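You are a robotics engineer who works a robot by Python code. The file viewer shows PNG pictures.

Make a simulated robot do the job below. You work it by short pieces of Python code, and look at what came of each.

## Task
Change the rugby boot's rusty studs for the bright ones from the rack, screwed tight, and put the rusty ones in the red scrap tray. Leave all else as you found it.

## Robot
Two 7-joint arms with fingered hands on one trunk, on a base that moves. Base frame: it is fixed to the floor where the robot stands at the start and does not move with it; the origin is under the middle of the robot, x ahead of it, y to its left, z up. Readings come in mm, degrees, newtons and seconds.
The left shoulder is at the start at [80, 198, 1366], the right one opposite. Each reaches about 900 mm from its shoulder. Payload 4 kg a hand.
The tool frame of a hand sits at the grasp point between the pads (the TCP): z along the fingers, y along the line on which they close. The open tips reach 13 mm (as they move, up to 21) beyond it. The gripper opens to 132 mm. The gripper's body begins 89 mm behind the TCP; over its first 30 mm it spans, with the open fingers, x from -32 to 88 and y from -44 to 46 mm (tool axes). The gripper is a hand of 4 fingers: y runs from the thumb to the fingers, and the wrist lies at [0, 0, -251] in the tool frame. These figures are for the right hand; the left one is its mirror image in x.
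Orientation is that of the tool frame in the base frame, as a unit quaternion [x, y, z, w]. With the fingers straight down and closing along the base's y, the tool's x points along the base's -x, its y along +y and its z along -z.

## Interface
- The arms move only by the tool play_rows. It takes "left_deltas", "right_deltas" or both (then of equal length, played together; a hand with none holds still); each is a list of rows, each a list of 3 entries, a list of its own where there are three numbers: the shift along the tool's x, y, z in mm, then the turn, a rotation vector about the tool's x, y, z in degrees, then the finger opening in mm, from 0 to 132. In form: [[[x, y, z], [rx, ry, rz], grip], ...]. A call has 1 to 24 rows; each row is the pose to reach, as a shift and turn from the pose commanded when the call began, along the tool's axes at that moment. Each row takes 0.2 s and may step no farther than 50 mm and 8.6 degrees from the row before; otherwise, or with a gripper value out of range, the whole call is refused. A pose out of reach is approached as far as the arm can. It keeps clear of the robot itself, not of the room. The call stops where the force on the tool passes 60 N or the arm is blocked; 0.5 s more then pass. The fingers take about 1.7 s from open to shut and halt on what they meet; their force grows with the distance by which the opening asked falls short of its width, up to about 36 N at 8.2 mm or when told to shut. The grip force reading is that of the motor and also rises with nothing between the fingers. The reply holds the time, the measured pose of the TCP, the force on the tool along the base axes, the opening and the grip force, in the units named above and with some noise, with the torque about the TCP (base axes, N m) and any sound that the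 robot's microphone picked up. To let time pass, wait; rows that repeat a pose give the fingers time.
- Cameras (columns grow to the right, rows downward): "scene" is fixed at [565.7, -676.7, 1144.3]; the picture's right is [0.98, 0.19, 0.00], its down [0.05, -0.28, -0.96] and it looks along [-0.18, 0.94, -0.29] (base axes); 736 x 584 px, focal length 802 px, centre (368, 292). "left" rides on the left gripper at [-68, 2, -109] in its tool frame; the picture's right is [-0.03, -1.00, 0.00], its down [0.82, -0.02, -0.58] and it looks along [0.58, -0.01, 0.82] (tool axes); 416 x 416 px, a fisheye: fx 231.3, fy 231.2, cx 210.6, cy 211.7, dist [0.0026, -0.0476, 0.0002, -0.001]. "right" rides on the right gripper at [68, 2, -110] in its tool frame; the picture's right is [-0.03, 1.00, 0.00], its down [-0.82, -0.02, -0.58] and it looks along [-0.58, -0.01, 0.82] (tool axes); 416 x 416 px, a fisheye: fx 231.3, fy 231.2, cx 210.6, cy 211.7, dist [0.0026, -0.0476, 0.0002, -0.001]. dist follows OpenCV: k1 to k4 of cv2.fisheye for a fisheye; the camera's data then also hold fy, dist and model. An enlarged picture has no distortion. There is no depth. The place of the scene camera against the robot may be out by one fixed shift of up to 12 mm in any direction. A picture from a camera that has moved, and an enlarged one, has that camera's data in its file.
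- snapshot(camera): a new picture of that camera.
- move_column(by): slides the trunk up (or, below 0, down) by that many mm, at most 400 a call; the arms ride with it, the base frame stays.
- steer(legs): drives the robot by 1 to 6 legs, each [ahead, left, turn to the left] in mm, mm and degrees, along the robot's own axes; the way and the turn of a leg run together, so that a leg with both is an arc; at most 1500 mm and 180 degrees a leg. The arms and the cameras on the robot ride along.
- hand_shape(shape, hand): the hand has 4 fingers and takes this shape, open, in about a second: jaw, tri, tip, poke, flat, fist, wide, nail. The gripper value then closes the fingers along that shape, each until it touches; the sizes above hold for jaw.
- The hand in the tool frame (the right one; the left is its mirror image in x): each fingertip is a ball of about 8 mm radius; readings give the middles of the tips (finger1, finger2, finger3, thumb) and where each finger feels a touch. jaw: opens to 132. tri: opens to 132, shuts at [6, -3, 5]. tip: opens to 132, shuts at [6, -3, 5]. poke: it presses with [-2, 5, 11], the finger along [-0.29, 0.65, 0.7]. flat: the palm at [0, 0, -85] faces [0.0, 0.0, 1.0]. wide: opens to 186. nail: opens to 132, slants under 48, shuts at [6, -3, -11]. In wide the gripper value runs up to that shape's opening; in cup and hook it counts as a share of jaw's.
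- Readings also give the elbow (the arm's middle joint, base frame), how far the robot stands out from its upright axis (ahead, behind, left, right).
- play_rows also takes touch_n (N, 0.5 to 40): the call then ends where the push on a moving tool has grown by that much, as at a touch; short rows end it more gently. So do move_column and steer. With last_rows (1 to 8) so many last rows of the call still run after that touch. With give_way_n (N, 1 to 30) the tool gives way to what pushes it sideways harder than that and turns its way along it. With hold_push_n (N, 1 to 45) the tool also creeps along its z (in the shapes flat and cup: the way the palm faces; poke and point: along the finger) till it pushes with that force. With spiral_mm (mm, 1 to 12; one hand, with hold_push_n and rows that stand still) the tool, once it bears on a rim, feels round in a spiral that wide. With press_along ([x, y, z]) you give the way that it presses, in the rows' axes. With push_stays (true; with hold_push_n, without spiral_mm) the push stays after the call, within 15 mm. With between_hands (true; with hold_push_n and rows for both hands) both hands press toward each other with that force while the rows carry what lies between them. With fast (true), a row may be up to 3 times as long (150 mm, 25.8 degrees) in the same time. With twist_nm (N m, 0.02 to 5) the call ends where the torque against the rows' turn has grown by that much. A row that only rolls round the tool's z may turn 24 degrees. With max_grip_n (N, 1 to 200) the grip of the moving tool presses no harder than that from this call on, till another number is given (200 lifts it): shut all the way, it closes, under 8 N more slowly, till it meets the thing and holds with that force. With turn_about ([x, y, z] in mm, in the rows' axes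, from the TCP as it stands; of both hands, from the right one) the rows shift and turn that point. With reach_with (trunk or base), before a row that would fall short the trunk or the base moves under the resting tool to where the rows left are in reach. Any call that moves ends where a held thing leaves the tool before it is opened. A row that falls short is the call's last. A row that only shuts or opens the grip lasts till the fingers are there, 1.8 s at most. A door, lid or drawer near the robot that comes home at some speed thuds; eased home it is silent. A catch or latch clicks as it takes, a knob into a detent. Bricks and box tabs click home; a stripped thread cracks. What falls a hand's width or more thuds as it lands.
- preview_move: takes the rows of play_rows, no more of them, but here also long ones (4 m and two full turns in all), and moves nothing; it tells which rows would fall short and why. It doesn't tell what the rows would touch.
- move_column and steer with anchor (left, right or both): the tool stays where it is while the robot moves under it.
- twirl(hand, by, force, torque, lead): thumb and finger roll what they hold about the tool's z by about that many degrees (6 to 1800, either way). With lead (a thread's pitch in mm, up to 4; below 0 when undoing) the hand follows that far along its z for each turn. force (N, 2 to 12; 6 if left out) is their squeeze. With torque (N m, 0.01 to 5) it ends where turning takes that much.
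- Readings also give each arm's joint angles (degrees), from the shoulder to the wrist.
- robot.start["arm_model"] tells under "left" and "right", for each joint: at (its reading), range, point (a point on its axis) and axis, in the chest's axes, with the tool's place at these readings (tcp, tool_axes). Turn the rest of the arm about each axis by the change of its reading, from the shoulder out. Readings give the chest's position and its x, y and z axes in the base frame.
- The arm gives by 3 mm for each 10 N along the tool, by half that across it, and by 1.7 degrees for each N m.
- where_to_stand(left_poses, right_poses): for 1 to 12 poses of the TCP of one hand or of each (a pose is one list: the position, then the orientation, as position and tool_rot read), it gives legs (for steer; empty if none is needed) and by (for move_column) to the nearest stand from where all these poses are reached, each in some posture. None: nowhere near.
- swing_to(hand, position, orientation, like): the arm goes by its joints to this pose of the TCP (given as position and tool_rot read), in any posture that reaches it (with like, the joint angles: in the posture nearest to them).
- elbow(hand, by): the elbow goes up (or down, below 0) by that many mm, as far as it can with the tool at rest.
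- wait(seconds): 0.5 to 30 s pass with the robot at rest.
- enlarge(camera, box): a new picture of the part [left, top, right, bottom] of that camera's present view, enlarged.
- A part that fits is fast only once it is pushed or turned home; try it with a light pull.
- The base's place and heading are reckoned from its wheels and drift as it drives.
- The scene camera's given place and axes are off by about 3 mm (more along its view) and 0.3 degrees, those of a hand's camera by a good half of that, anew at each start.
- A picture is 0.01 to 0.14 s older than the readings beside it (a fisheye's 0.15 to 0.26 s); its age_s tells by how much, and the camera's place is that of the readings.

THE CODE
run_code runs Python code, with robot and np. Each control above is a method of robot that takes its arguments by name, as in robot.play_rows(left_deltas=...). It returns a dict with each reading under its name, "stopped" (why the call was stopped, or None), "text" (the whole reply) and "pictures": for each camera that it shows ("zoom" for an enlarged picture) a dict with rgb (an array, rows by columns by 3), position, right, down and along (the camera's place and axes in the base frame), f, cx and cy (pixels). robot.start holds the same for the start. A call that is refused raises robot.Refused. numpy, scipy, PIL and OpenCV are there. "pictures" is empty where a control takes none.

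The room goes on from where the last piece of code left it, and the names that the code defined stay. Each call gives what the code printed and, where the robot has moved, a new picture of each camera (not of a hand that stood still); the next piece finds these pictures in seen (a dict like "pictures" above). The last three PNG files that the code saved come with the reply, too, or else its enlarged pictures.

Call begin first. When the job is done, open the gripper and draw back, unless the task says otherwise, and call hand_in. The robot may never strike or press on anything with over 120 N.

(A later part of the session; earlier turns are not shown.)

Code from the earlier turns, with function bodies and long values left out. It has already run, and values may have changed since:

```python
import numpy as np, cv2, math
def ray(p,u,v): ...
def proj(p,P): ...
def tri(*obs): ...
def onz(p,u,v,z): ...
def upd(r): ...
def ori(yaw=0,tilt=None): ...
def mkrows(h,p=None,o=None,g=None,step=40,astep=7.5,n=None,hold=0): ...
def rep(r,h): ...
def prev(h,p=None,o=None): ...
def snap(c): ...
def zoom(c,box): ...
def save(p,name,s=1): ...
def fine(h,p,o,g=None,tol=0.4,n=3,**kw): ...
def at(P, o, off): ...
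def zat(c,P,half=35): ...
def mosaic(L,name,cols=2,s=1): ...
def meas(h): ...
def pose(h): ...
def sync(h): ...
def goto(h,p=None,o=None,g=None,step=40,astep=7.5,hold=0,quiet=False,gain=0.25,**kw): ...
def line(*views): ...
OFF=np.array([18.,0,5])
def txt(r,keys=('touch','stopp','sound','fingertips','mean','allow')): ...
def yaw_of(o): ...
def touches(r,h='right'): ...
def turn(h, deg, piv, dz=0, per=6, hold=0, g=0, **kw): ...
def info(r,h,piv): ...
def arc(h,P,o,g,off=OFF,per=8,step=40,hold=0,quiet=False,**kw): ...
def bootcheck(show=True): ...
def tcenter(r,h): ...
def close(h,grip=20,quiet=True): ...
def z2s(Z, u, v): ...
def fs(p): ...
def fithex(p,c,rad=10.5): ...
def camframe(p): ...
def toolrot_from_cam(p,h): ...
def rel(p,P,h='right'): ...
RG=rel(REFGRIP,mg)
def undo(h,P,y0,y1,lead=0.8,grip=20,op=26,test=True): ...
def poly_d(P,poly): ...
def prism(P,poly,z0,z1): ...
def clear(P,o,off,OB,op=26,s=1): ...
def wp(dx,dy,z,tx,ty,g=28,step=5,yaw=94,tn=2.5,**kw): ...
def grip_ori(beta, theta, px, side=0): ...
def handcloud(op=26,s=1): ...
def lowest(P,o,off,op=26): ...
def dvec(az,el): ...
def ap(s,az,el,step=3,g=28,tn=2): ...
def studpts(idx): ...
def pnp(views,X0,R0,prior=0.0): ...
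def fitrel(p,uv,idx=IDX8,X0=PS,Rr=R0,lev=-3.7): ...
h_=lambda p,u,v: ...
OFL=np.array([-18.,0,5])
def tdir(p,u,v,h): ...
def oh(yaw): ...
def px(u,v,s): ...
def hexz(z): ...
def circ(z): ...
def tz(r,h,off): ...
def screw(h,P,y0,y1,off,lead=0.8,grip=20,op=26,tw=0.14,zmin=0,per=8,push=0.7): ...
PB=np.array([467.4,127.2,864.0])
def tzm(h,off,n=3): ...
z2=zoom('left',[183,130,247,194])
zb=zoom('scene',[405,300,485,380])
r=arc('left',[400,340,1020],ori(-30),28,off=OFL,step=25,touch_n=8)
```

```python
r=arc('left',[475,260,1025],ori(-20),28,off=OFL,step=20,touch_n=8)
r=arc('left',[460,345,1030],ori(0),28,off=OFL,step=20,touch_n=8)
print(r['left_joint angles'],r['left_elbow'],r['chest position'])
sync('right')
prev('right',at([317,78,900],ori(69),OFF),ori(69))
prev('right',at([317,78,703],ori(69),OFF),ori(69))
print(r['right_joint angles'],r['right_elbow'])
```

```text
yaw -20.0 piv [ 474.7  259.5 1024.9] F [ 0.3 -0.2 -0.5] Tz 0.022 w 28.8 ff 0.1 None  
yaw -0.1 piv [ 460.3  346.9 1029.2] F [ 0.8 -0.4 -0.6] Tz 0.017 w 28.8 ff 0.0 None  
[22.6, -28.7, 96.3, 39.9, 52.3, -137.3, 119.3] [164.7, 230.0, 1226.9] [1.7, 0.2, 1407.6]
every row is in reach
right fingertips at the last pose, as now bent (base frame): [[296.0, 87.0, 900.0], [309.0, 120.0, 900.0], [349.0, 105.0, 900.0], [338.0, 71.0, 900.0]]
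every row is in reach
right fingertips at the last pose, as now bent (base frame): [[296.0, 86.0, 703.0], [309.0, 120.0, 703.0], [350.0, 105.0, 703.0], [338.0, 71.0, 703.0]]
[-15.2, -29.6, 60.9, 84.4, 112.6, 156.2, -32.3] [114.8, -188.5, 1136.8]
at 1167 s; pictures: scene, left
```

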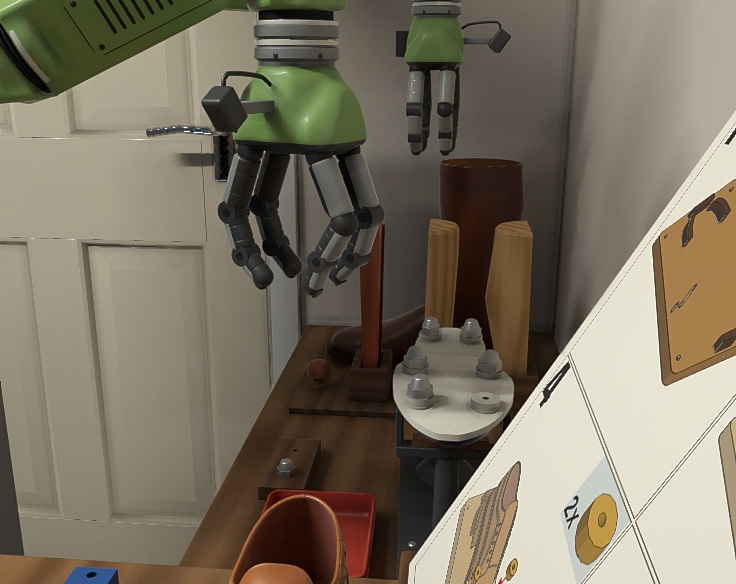

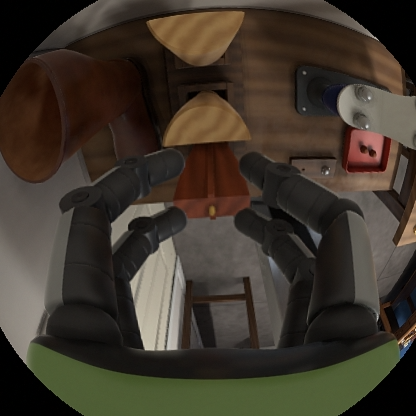

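```python
sync('right')
r=arc('right',[335,-10,950],ori(69),26,step=25,touch_n=8)
r=arc('right',[317,78,870],ori(69),26,step=25,touch_n=8)
r=arc('right',[316.7,77.6,735],ori(69),26,step=20,hold=2,touch_n=6)
print(r['right_joint angles'],r['chest position'],r['left_position'])
z2=zoom('right',[170,110,250,190]); save(z2,'b.png',2.2)
zb=zoom('scene',[250,425,320,495]); save(zb,'a.png')
```

```text
yaw 69.2 piv [335.4  -7.7 948.5] F [0.2 0.2 0.2] Tz -0.012 w 26.0 ff 0.0 None  
yaw 69.2 piv [316.5  80.3 869.8] F [ 0.7  0.9 -0.6] Tz 0.004 w 26.0 ff 0.0 None  
yaw 69.1 piv [315.6  78.5 734.8] F [-0.3  0.1 -0.4] Tz 0.016 w 26.0 ff 0.1 None  
[-50.3, 4.2, 9.9, 63.5, 152.4, 92.9, 43.3] [2.1, 1.2, 1415.0] [442.3, 347.3, 1033.9]
at 1185 s; pictures: scene, right, b.png, a.png
```

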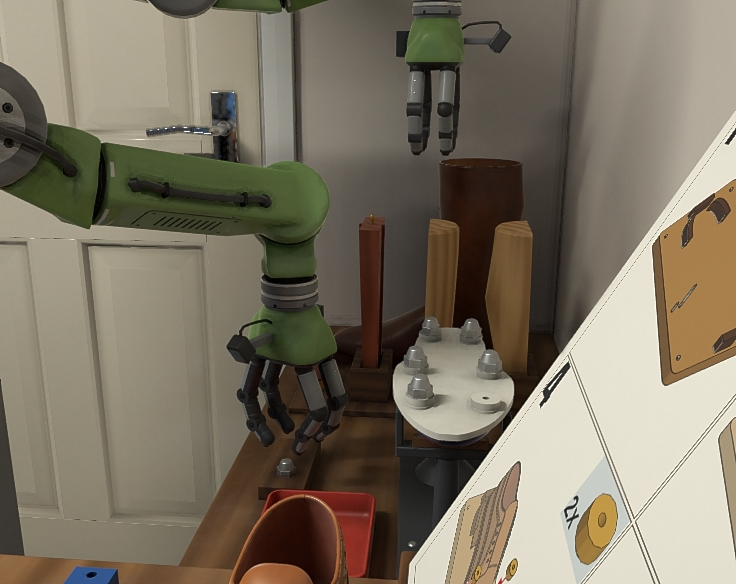

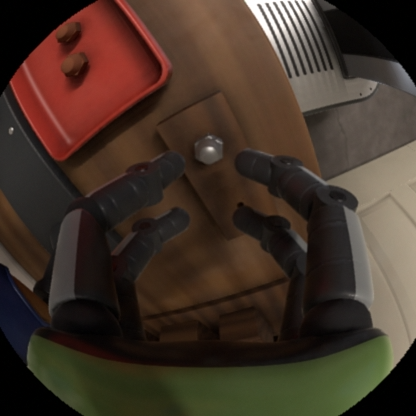

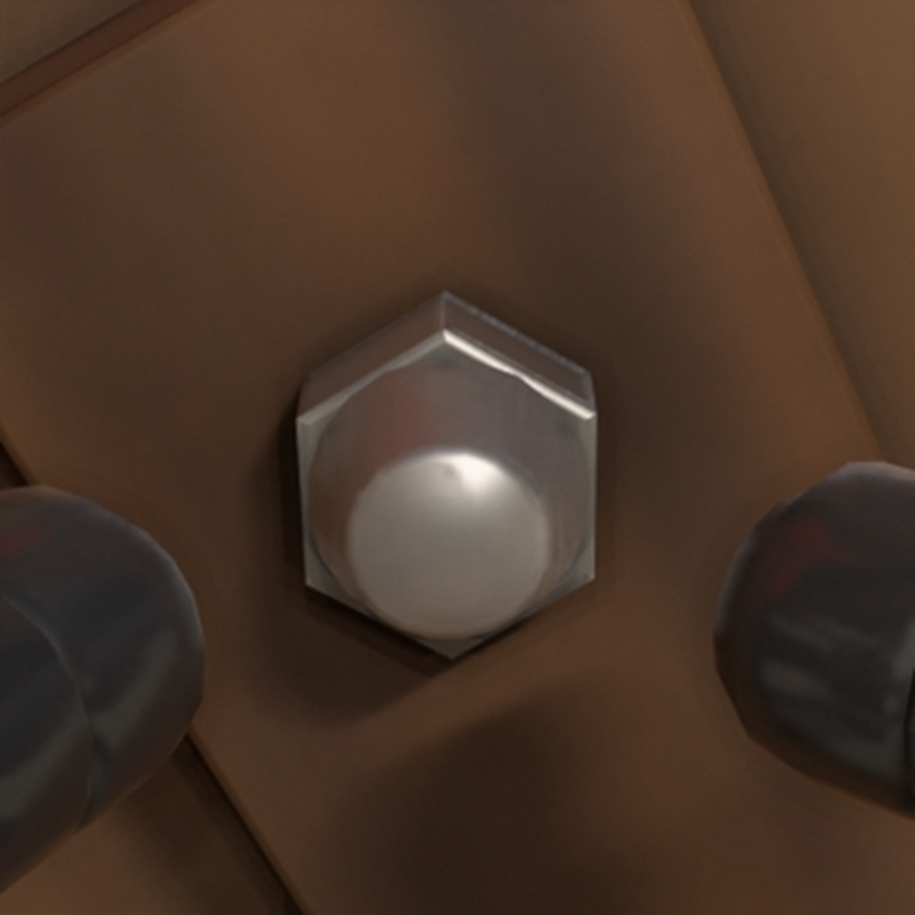

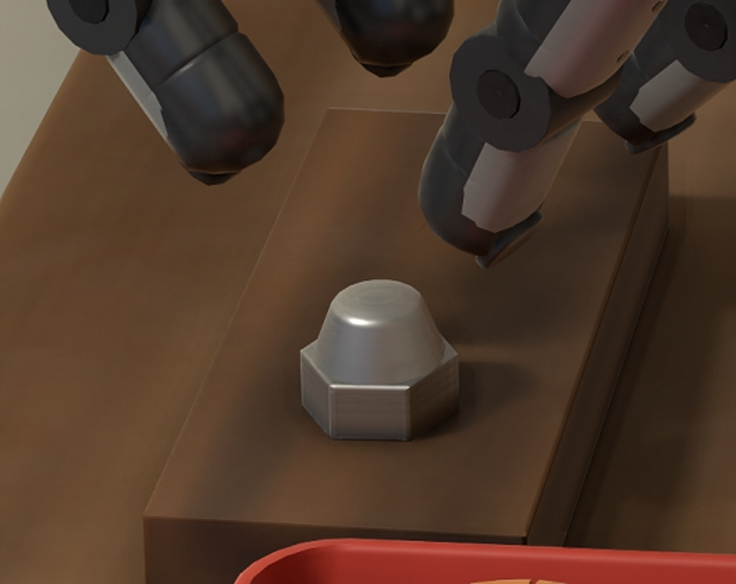

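```python
c=[px(*q,2.2) for q in [(446,331),(597,414),(594,578),(452,660),(306,583),(297,418)]]
m,a=fithex(z2,c); d=rel(z2,m,'right')-RG; print(d)
dw=ori(69).apply(d); print(dw)
PA=np.array([316.7,77.6,735])+np.r_[dw[:2],0]; PA[2]=708
r=arc('right',PA,ori(69),22,step=5,hold=2,touch_n=4)
z2=zoom('right',[175,125,245,195]); save(z2,'b.png',2.2)
zb=zoom('scene',[260,440,310,490]); save(zb,'a.png')
```

```text
hex centre [317.7  79.4 705.2] corner angle 8.6 radii [10.4 10.5 10.5 10.6 10.5 10.5]
[-2.  -0.5 31.8]
[  1.2   1.7 -31.8]
yaw 69.1 piv [318.4  78.4 707.6] F [ 0.6  0.2 -0.3] Tz -0.048 w 22.6 ff 0.2 None
at 1187 s; pictures: scene, right, b.png, a.png
```

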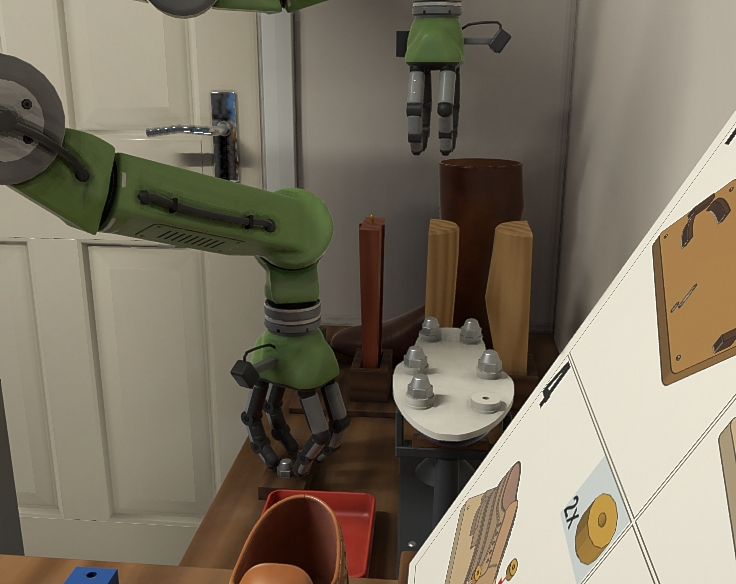

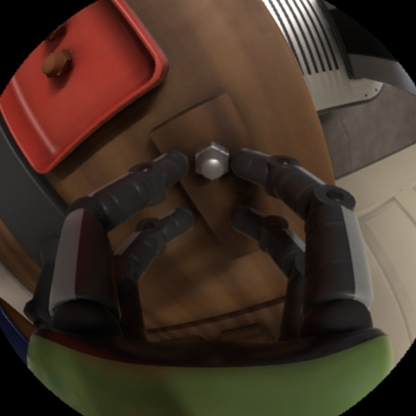

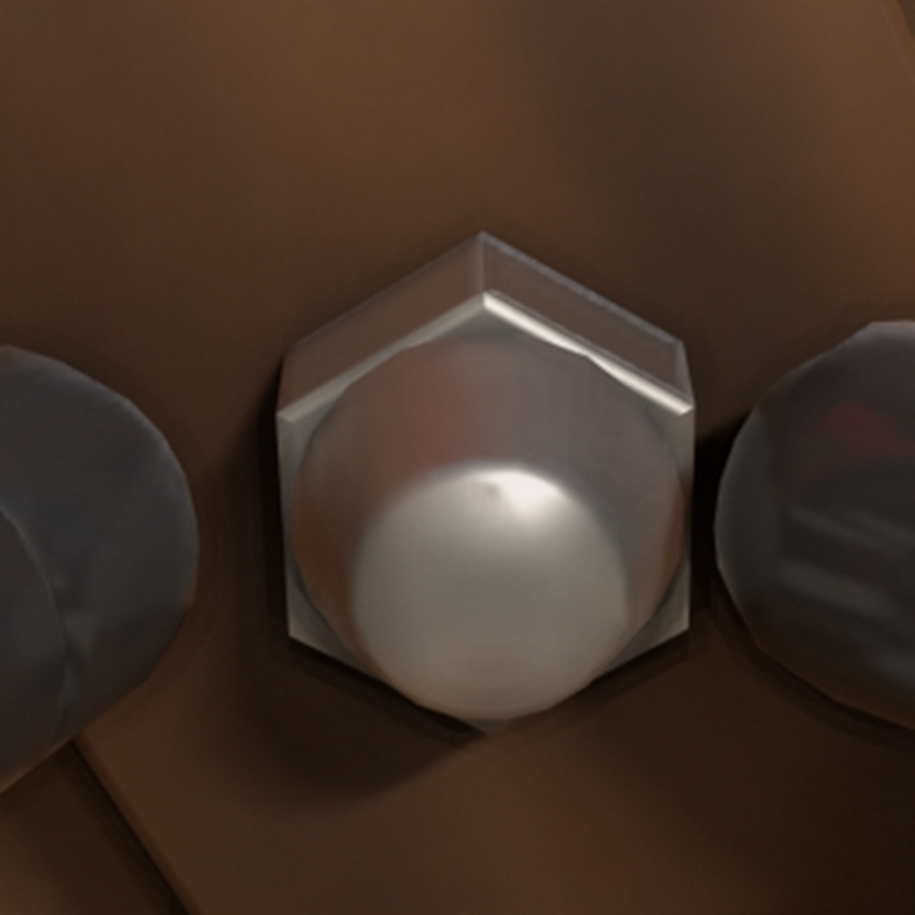

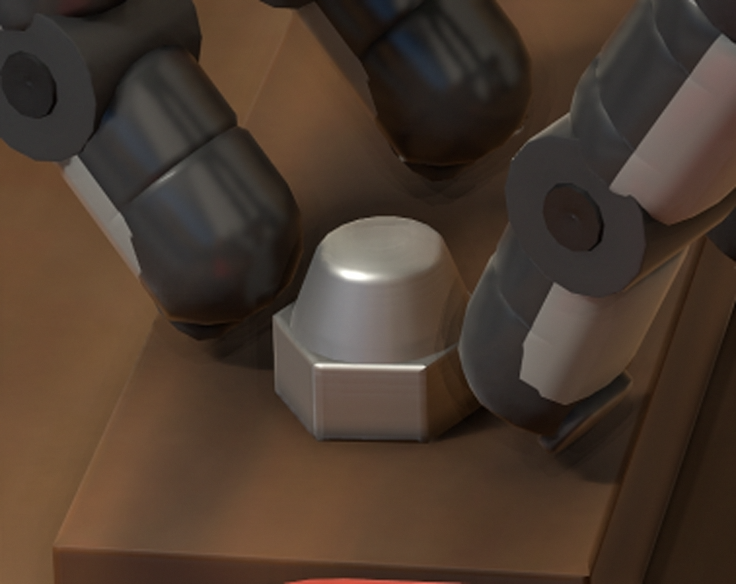

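```python
c=[px(*q,2.2) for q in [(485,295),(694,409),(688,630),(487,738),(290,638),(278,417)]]
m,a=fithex(z2,c); d=rel(z2,m,'right')-RG; print(d)
dw=ori(69).apply(d); print(dw)
PA=PA+np.r_[dw[:2],0]
for z in np.arange(706,700.9,-0.7):
    PA[2]=z
    r=arc('right',PA,ori(69),22,step=2,hold=2)
    if r['right_mean force'][2]>1.0: break
print(PA)
z2=zoom('right',[175,125,245,195]); save(z2,'b.png',2.2)
zb=zoom('scene',[260,440,310,490]); save(zb,'a.png')
```

```text
hex centre [317.8  79.4 703.1] corner angle 8.7 radii [10.5 10.5 10.5 10.5 10.5 10.5]
[0.1 1.5 5.8]
[-1.4  0.4 -5.8]
yaw 69.1 piv [316.5  79.8 706.7] F [0.2 0.3 0.1] Tz -0.001 w 22.6 ff 0.0 None  
yaw 69.1 piv [317.2  80.8 705.5] F [-0.4 -0.1 -0.3] Tz 0.017 w 22.6 ff 0.0 None  
yaw 69.1 piv [317.3  80.6 705.4] F [0.1 0.4 1. ] Tz 0.001 w 22.6 ff 0.1 [[17.4, 18.5, 13.3], None, None, [20.7, -20.8, 14.2]]  
yaw 69.1 piv [317.   80.7 705.7] F [-0.4  0.3  4.6] Tz 0.019 w 22.3 ff 0.1 [[18.3, 17.8, 14.5], [-19.0, 18.1, 14.3], None, None]  
[316.5  79.7 703.9]
at 1190 s; pictures: scene, b.png, a.png
```

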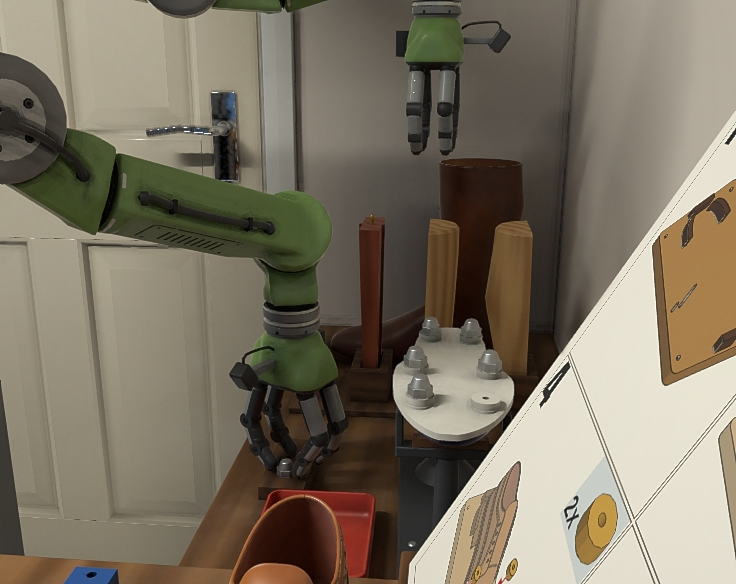

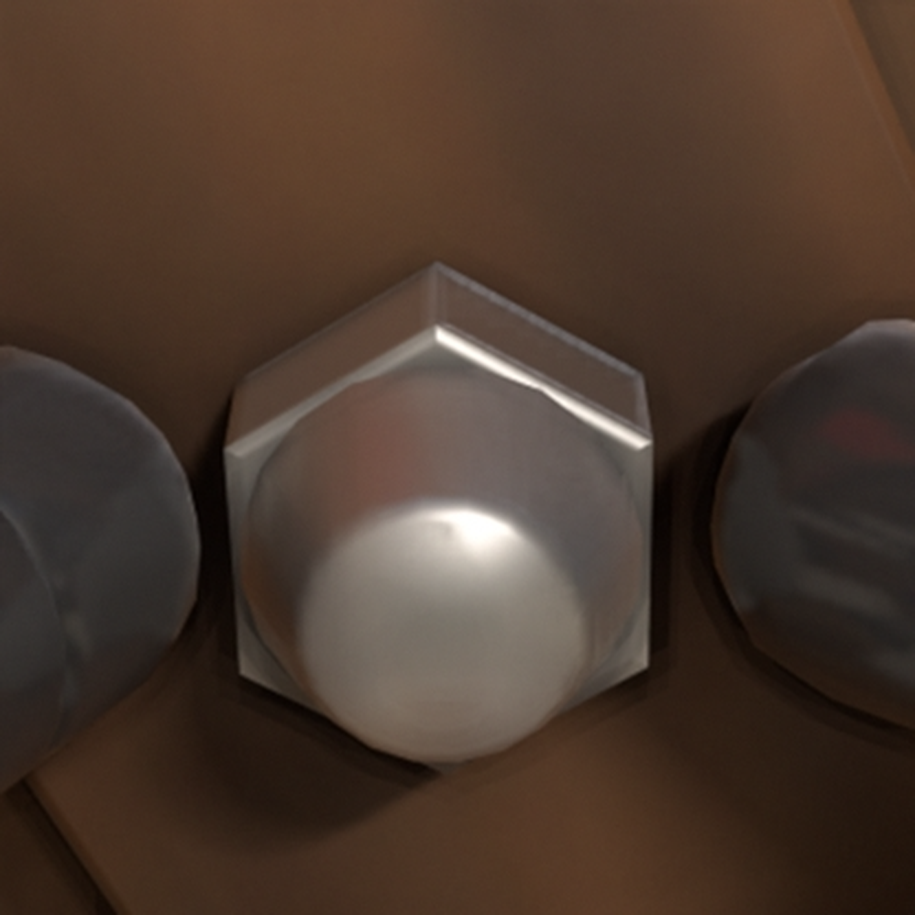

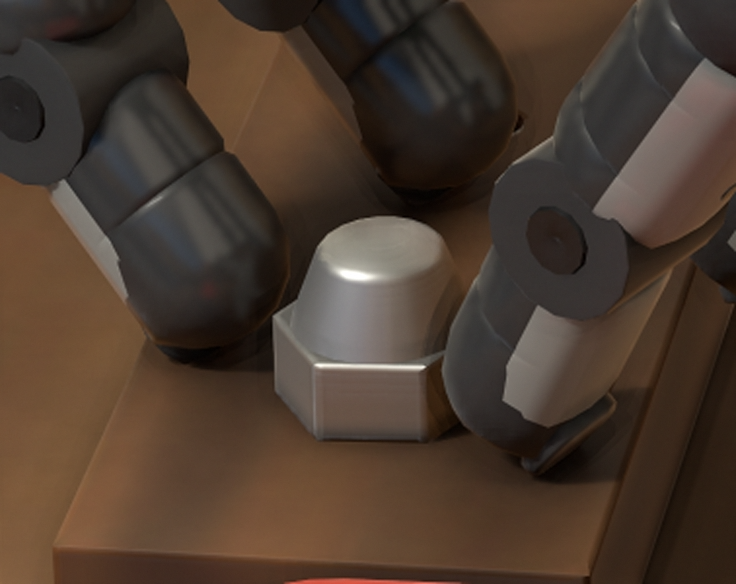

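```python
PA=np.array([317.1,79.4,705.2])
r=arc('right',PA,ori(69),22,step=2,hold=2)
PA[2]=704.6
r=arc('right',PA,ori(69),22,step=2,hold=2)
r=arc('right',None,None,0,hold=3,max_grip_n=10)
r=arc('right',None,None,0,hold=3,max_grip_n=10)
z2=zoom('right',[175,125,245,195]); save(z2,'b.png',2.2)
zb=zoom('scene',[260,440,310,490]); save(zb,'a.png')
print(r['right_fingertips'])
```

```text
yaw 69.2 piv [317.7  80.5 706. ] F [-1.4 -0.1  3.4] Tz -0.008 w 22.0 ff 0.0 [[17.8, 18.1, 15.1], None, None, None]  
yaw 69.4 piv [318.1  79.6 704.8] F [0.2 0.1 2.4] Tz -0.003 w 23.5 ff 0.1 [None, None, None, [19.2, -20.9, 14.3]]  
yaw 68.7 piv [317.4  78.5 706.5] F [0.3 0.1 2.8] Tz -0.064 w 11.0 ff 3.2 [None, None, [-18.6, -4.2, 12.2], [21.3, -14.1, 10.8]]  
yaw 68.7 piv [317.4  78.5 706.2] F [ 0.4 -0.1  2. ] Tz 0.012 w 9.3 ff 9.8 [[18.3, 9.8, 6.1], None, None, [18.2, -9.4, 5.9]]  
[[18.0, 14.9, 4.2], [-18.4, 5.9, 4.0], [-17.8, -5.2, 3.8], [17.5, -13.6, 5.1]]
at 1194 s; pictures: scene, right, b.png, a.png
```

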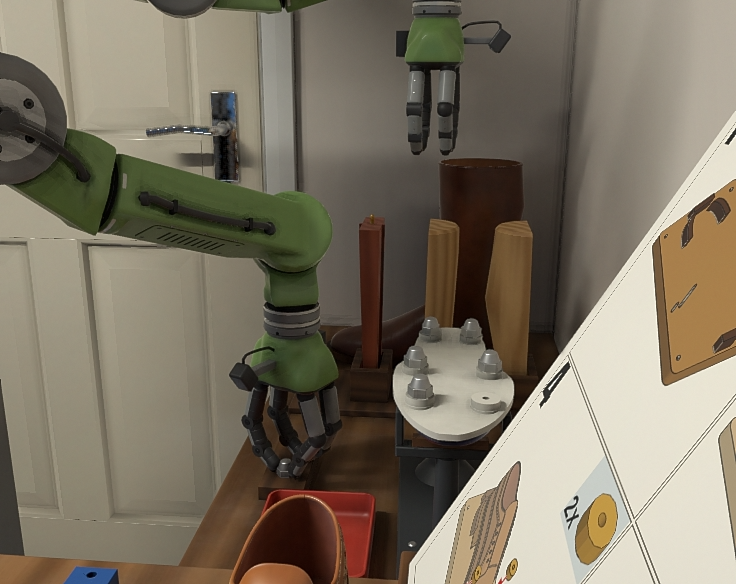

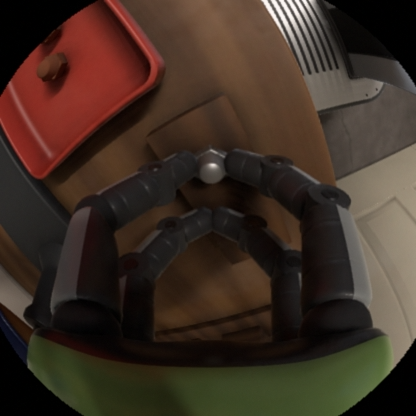

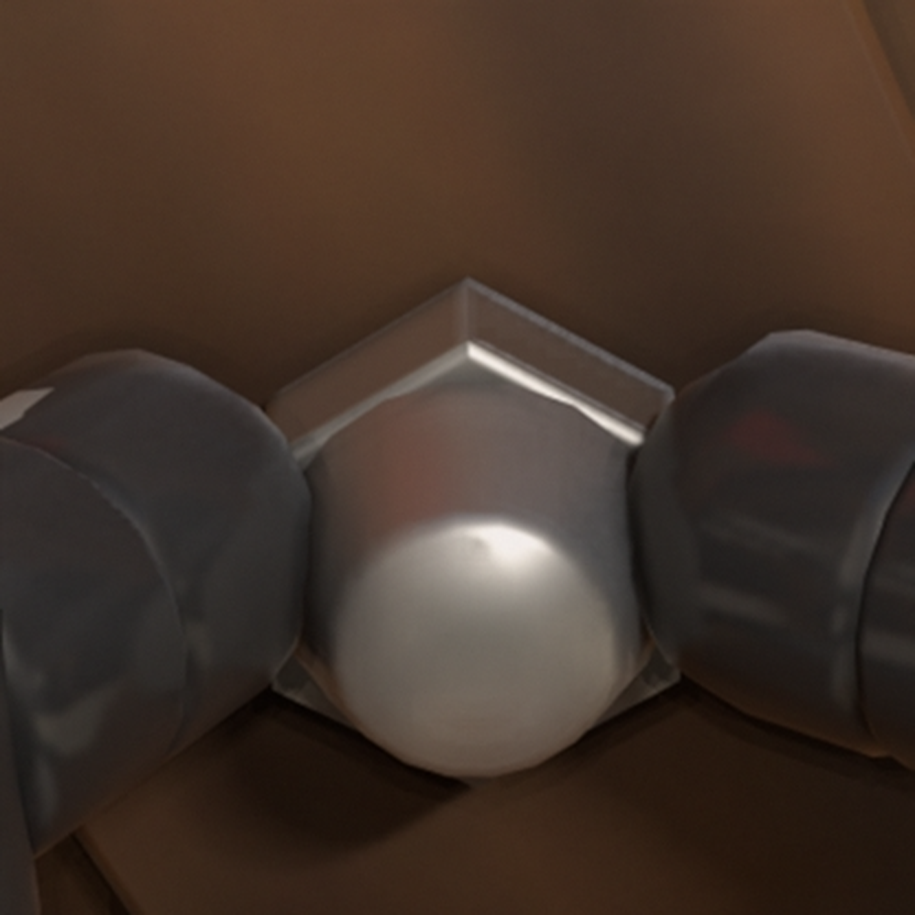

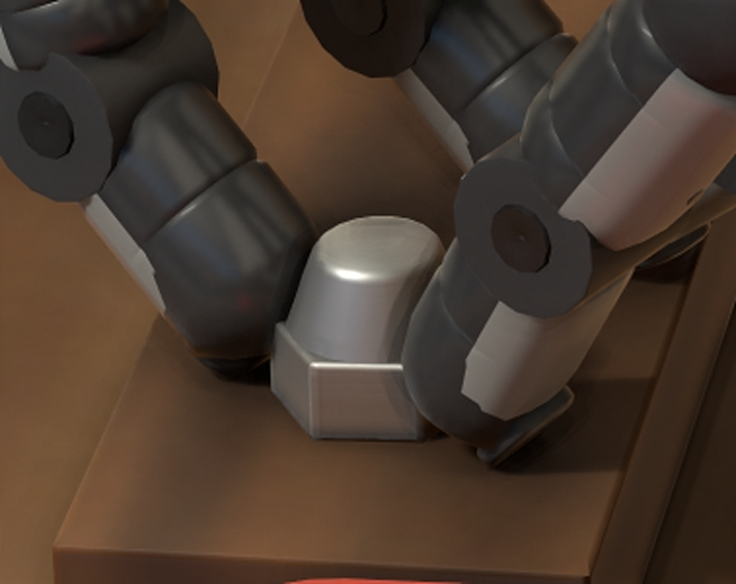

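```python
ZA0=z2
r=arc('right',PA+[0,0,8],None,0,step=1.5,hold=2)
r=arc('right',PA+[0,0,20],None,0,step=3,hold=2)
z2=zoom('right',[175,125,245,195]); save(z2,'b.png',2.2)
zb=zoom('scene',[262,428,312,478]); save(zb,'a.png',1.5)
```

```text
yaw 68.7 piv [317.3  78.  711.8] F [-0.1 -0.1 -0.3] Tz -0.009 w 7.8 ff 10.3 [[17.8, 11.2, 8.5], None, None, [18.4, -6.5, 5.8]]  
yaw 68.7 piv [318.6  78.7 724.4] F [ 0.1 -0.7 -0.4] Tz 0.013 w 7.8 ff 10.0 [[17.8, 11.9, 9.1], None, None, [18.0, -6.1, 5.5]]
at 1197 s; pictures: scene, right, b.png, a.png
```

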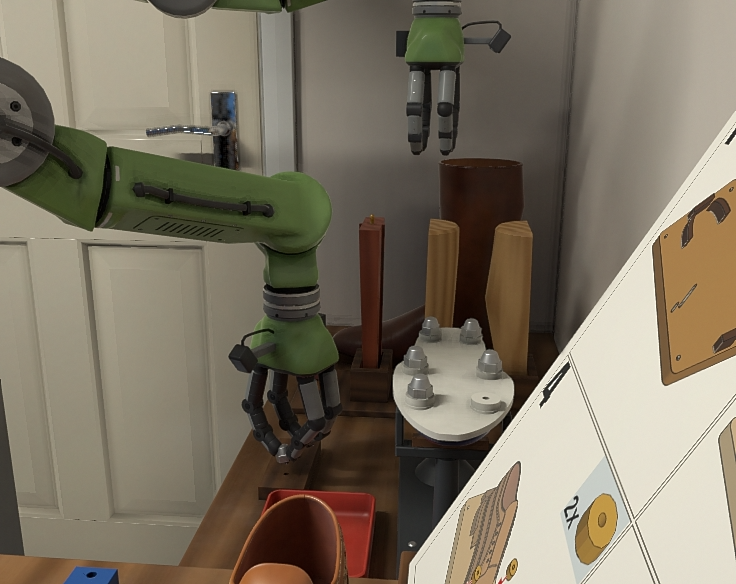

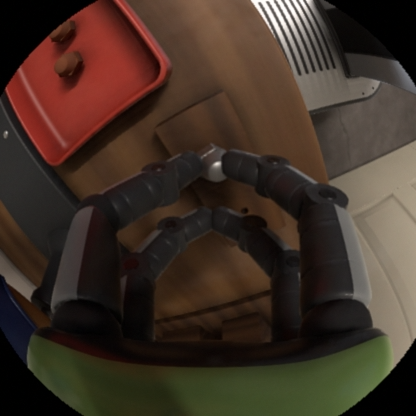

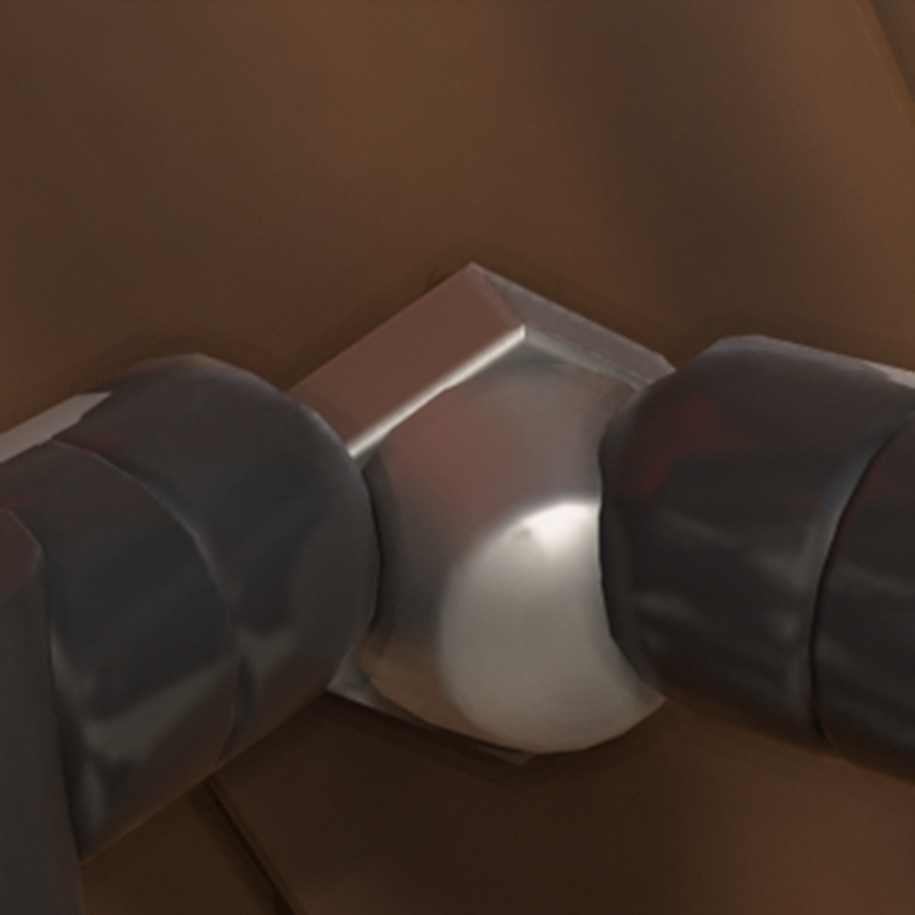

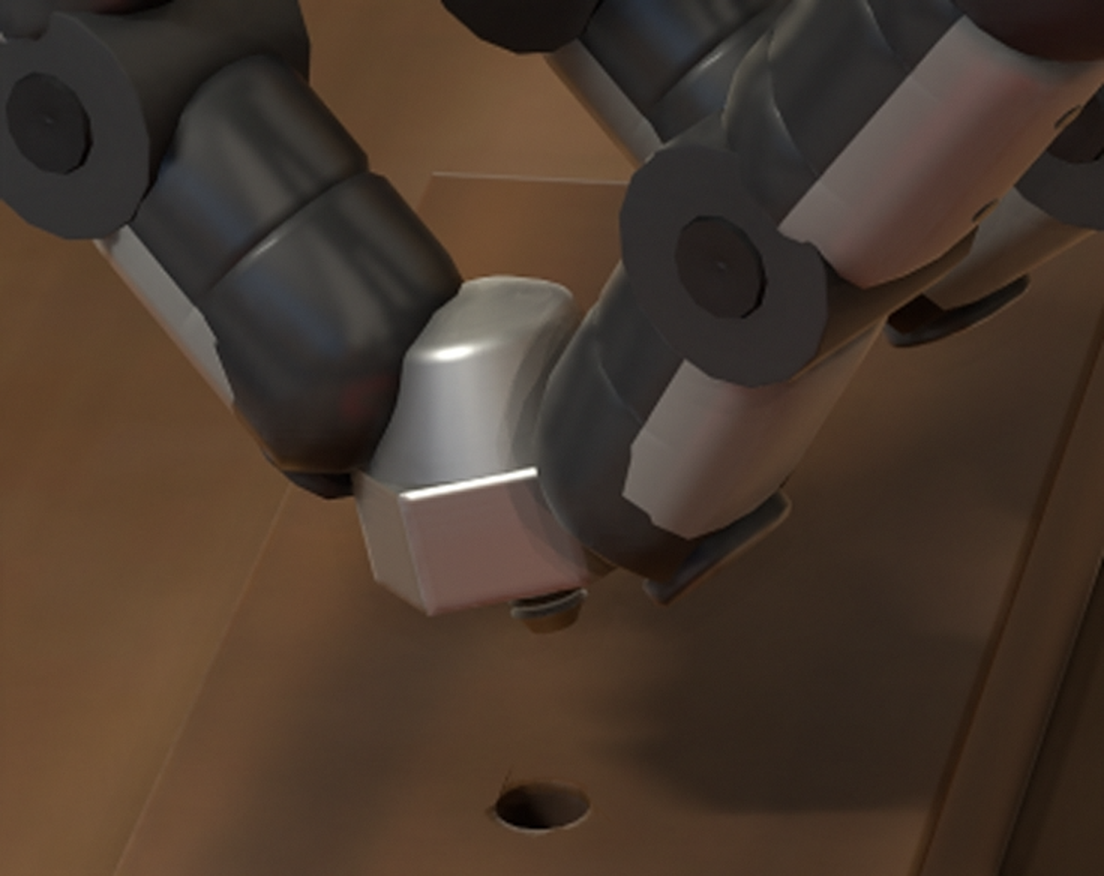

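```python
print(r['right_fingertips'])
r=arc('right',PA+[0,0,8],None,0,step=3,hold=2,touch_n=3)
print(r['right_fingertips'])
z2=zoom('right',[175,125,245,195]); save(z2,'b.png',2.2)
zb=zoom('scene',[268,445,304,481]); save(zb,'a.png',1.5)
```

```text
[[18.3, 13.1, 4.5], [-18.4, 5.9, 4.0], [-18.1, -5.3, 4.8], [17.5, -10.5, 4.4]]
yaw 68.7 piv [316.2  80.  712.9] F [ 0.2  0.1 -0.3] Tz -0.003 w 6.9 ff 10.6 [[18.5, 9.5, 9.2], None, None, [18.4, -5.8, 6.2]]  
[[18.0, 11.6, 4.0], [-18.4, 5.9, 4.0], [-18.1, -5.3, 4.8], [18.2, -11.4, 4.8]]
at 1198 s; pictures: scene, right, b.png, a.png
```

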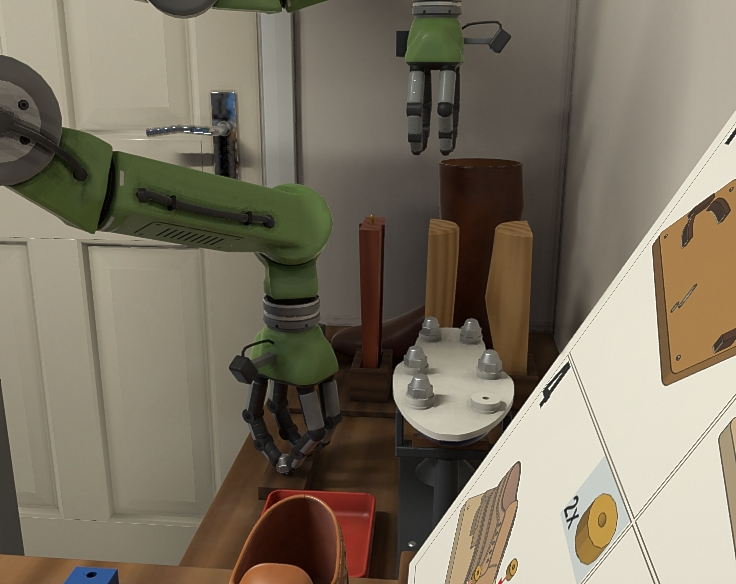

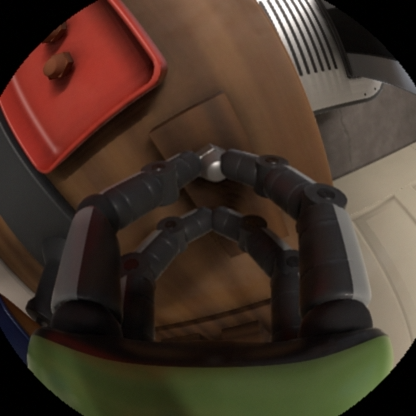

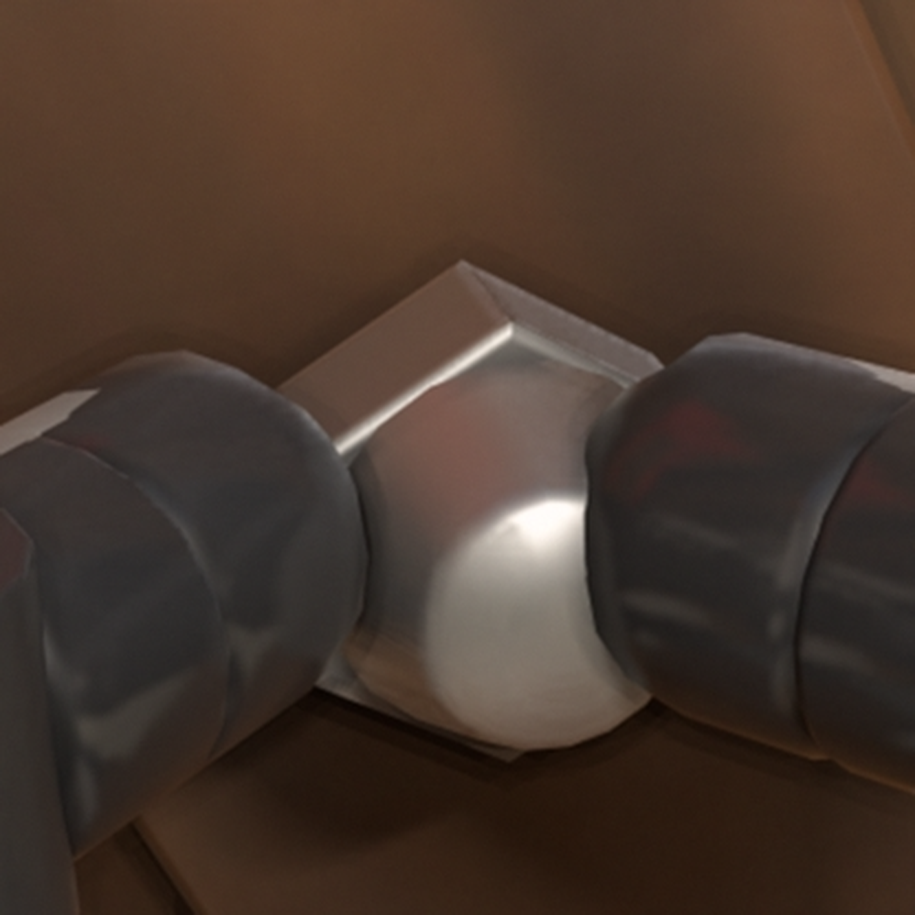

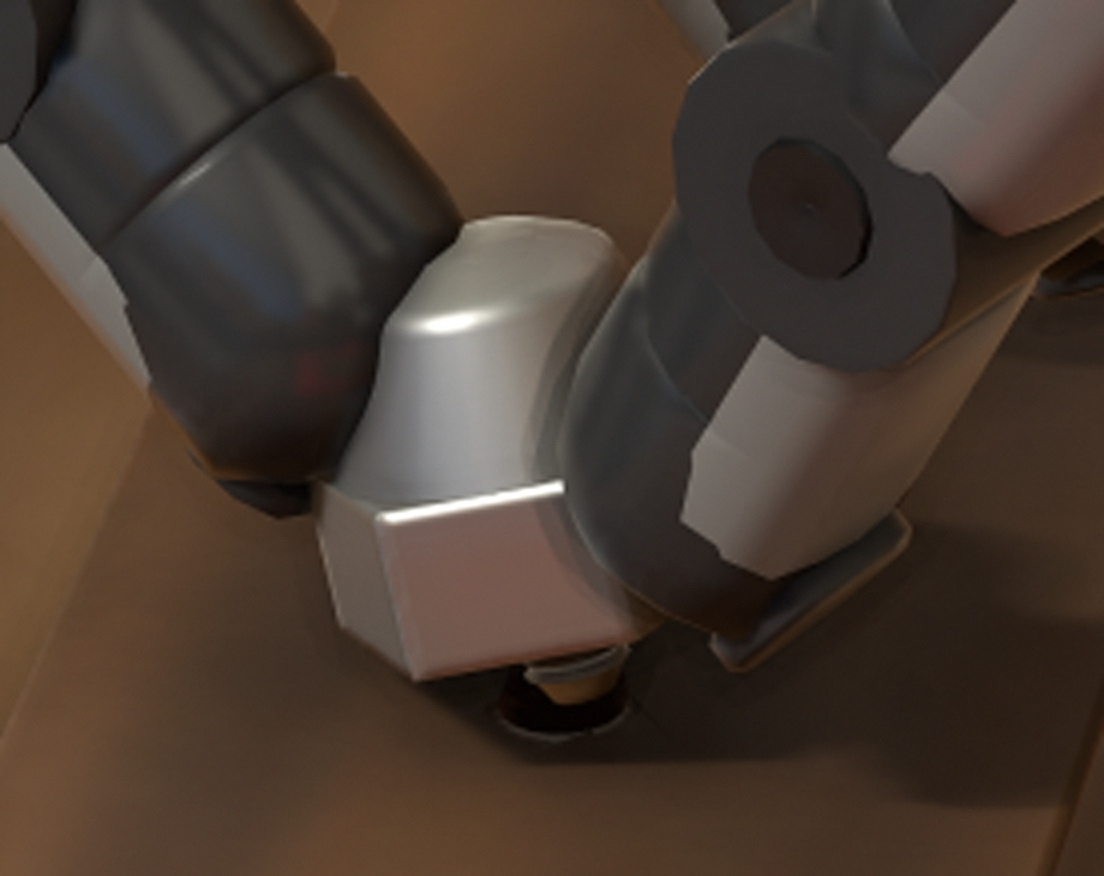

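```python
P1=PA+[-0.6,0,8]
for dz in (7,6,5,4,3,2):
    P1[2]=PA[2]+dz
    r=arc('right',P1,None,0,step=2,hold=2)
    if r['right_mean force'][2]>1.5: break
z2=zoom('right',[175,125,245,195]); save(z2,'b.png',2.2)
zb=zoom('scene',[268,445,304,481]); save(zb,'a.png',1.5)
```

```text
yaw 68.7 piv [316.9  79.3 711.7] F [ 0.4 -0.1 -0.3] Tz -0.017 w 6.9 ff 10.3 [[17.8, 10.2, 9.6], None, None, [18.4, -5.8, 6.1]]  
yaw 68.7 piv [315.8  78.8 710.3] F [-0.  -0.1 -0.4] Tz -0.011 w 6.9 ff 9.8 [[17.7, 9.9, 9.3], None, None, [17.8, -5.5, 6.6]]  
yaw 68.7 piv [315.8  77.  711. ] F [ 0.2  0.  -0.4] Tz -0.013 w 6.9 ff 10.4 [[18.0, 10.2, 8.6], None, None, [17.4, -5.4, 5.6]]  
yaw 68.7 piv [315.5  77.4 710.5] F [-0.5 -1.6  3. ] Tz 0.037 w 7.0 ff 9.6 [[18.1, 9.5, 8.6], None, None, [18.6, -7.3, 5.9]]
at 1201 s; pictures: scene, right, b.png, a.png
```

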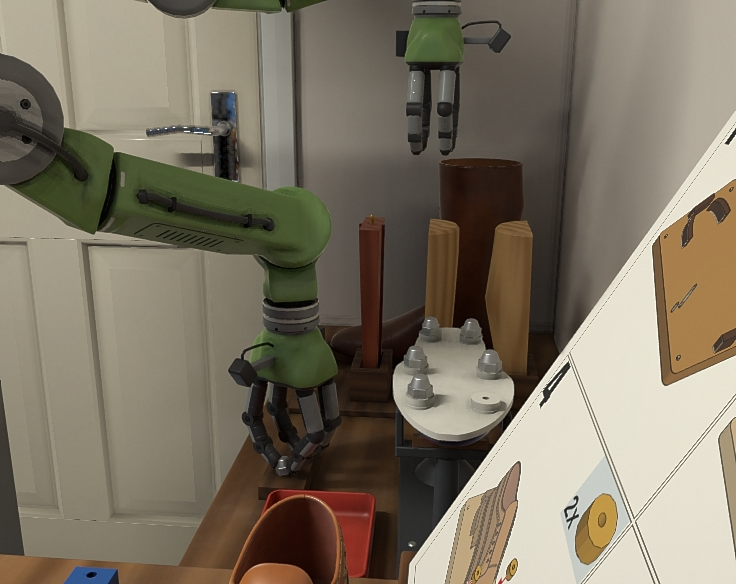

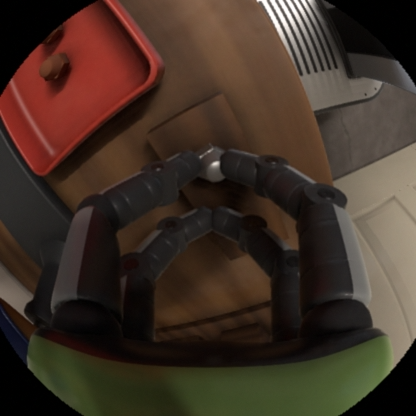

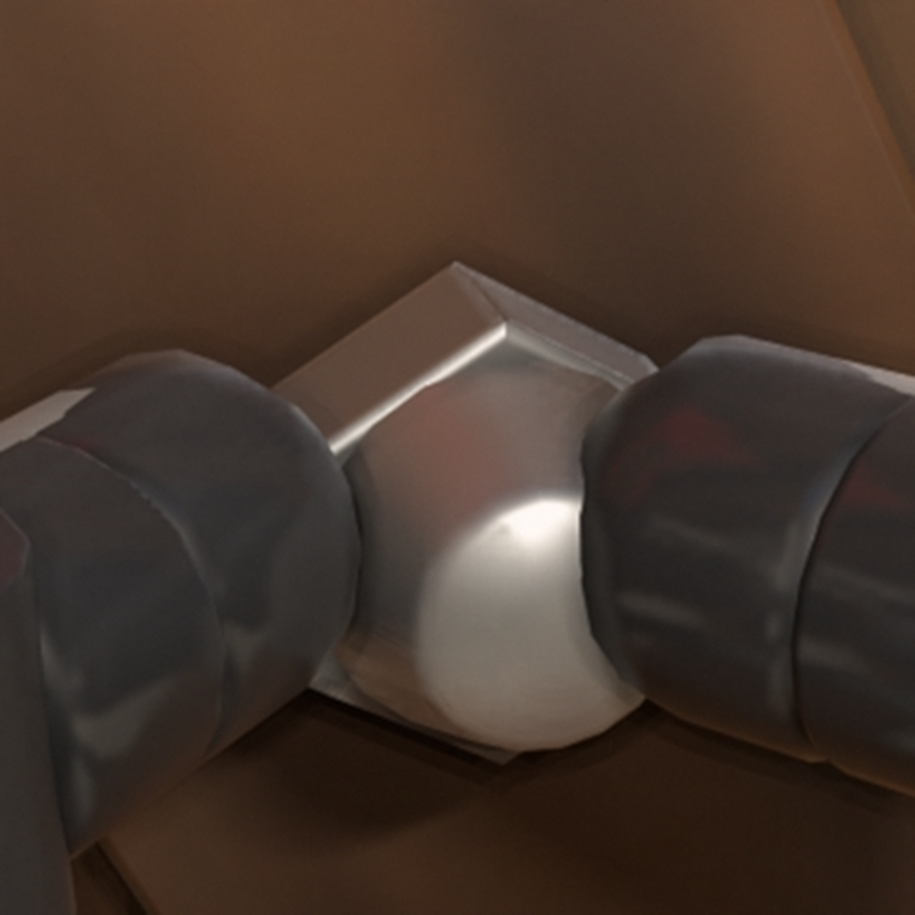

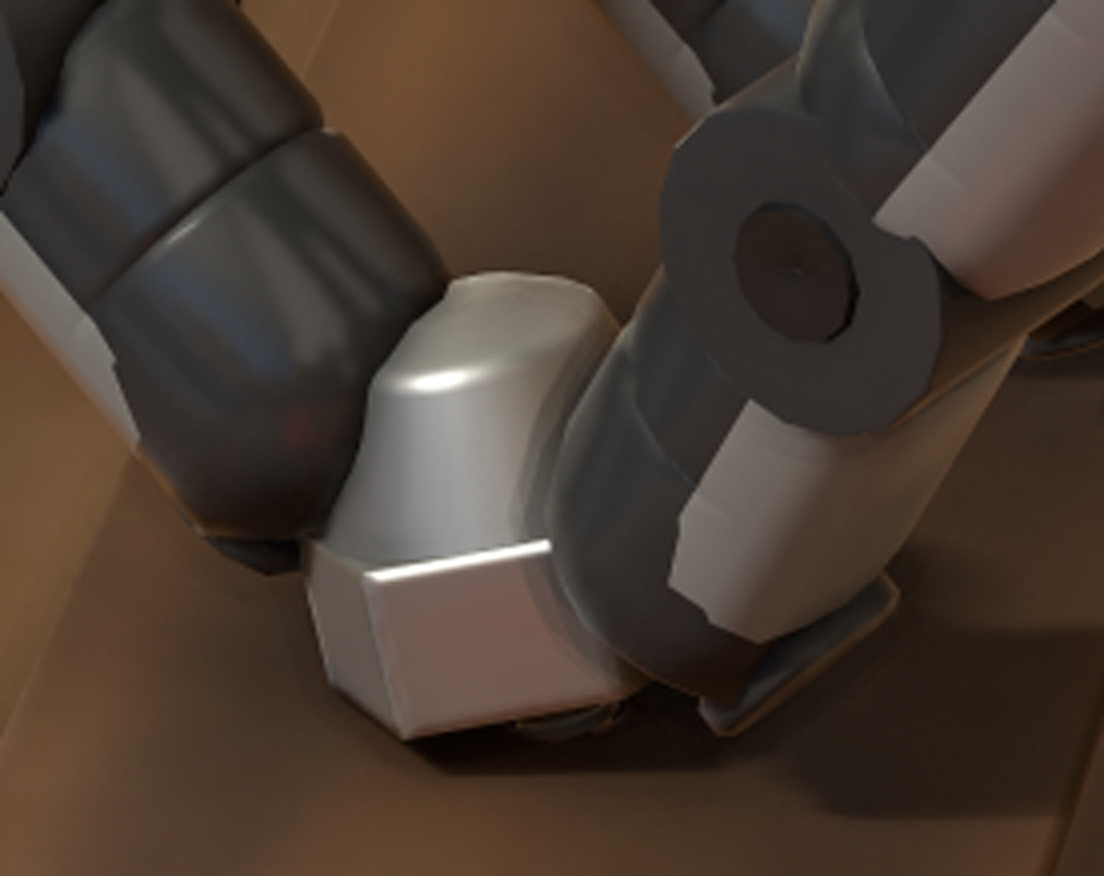

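```python
P1=P1+[0,-1.0,0]
r=arc('right',P1,None,0,step=2,hold=2)
r=arc('right',P1+[0.5,0,-0.6],None,0,step=2,hold=4,max_grip_n=3)
r=arc('right',None,None,22,hold=3)
z2=zoom('right',[175,125,245,195]); save(z2,'b.png',2.2)
zb=zoom('scene',[268,445,304,481]); save(zb,'a.png',1.5)
```

```text
yaw 68.7 piv [315.8  76.6 710.6] F [-0.1  0.4  2. ] Tz -0.015 w 7.0 ff 10.4 [[18.9, 10.8, 10.2], None, None, [18.2, -6.8, 6.1]]  
yaw 68.7 piv [316.3  79.  709.2] F [-1.  -0.1  4.5] Tz 0.006 w 6.5 ff 3.3 [[18.4, 10.7, 10.3], None, None, [17.6, -6.1, 7.6]]  
yaw 68.7 piv [316.1  79.  709.4] F [ 0.1 -0.3  0.4] Tz -0.003 w 19.6 ff 0.0 None
at 1206 s; pictures: scene, right, b.png, a.png
```

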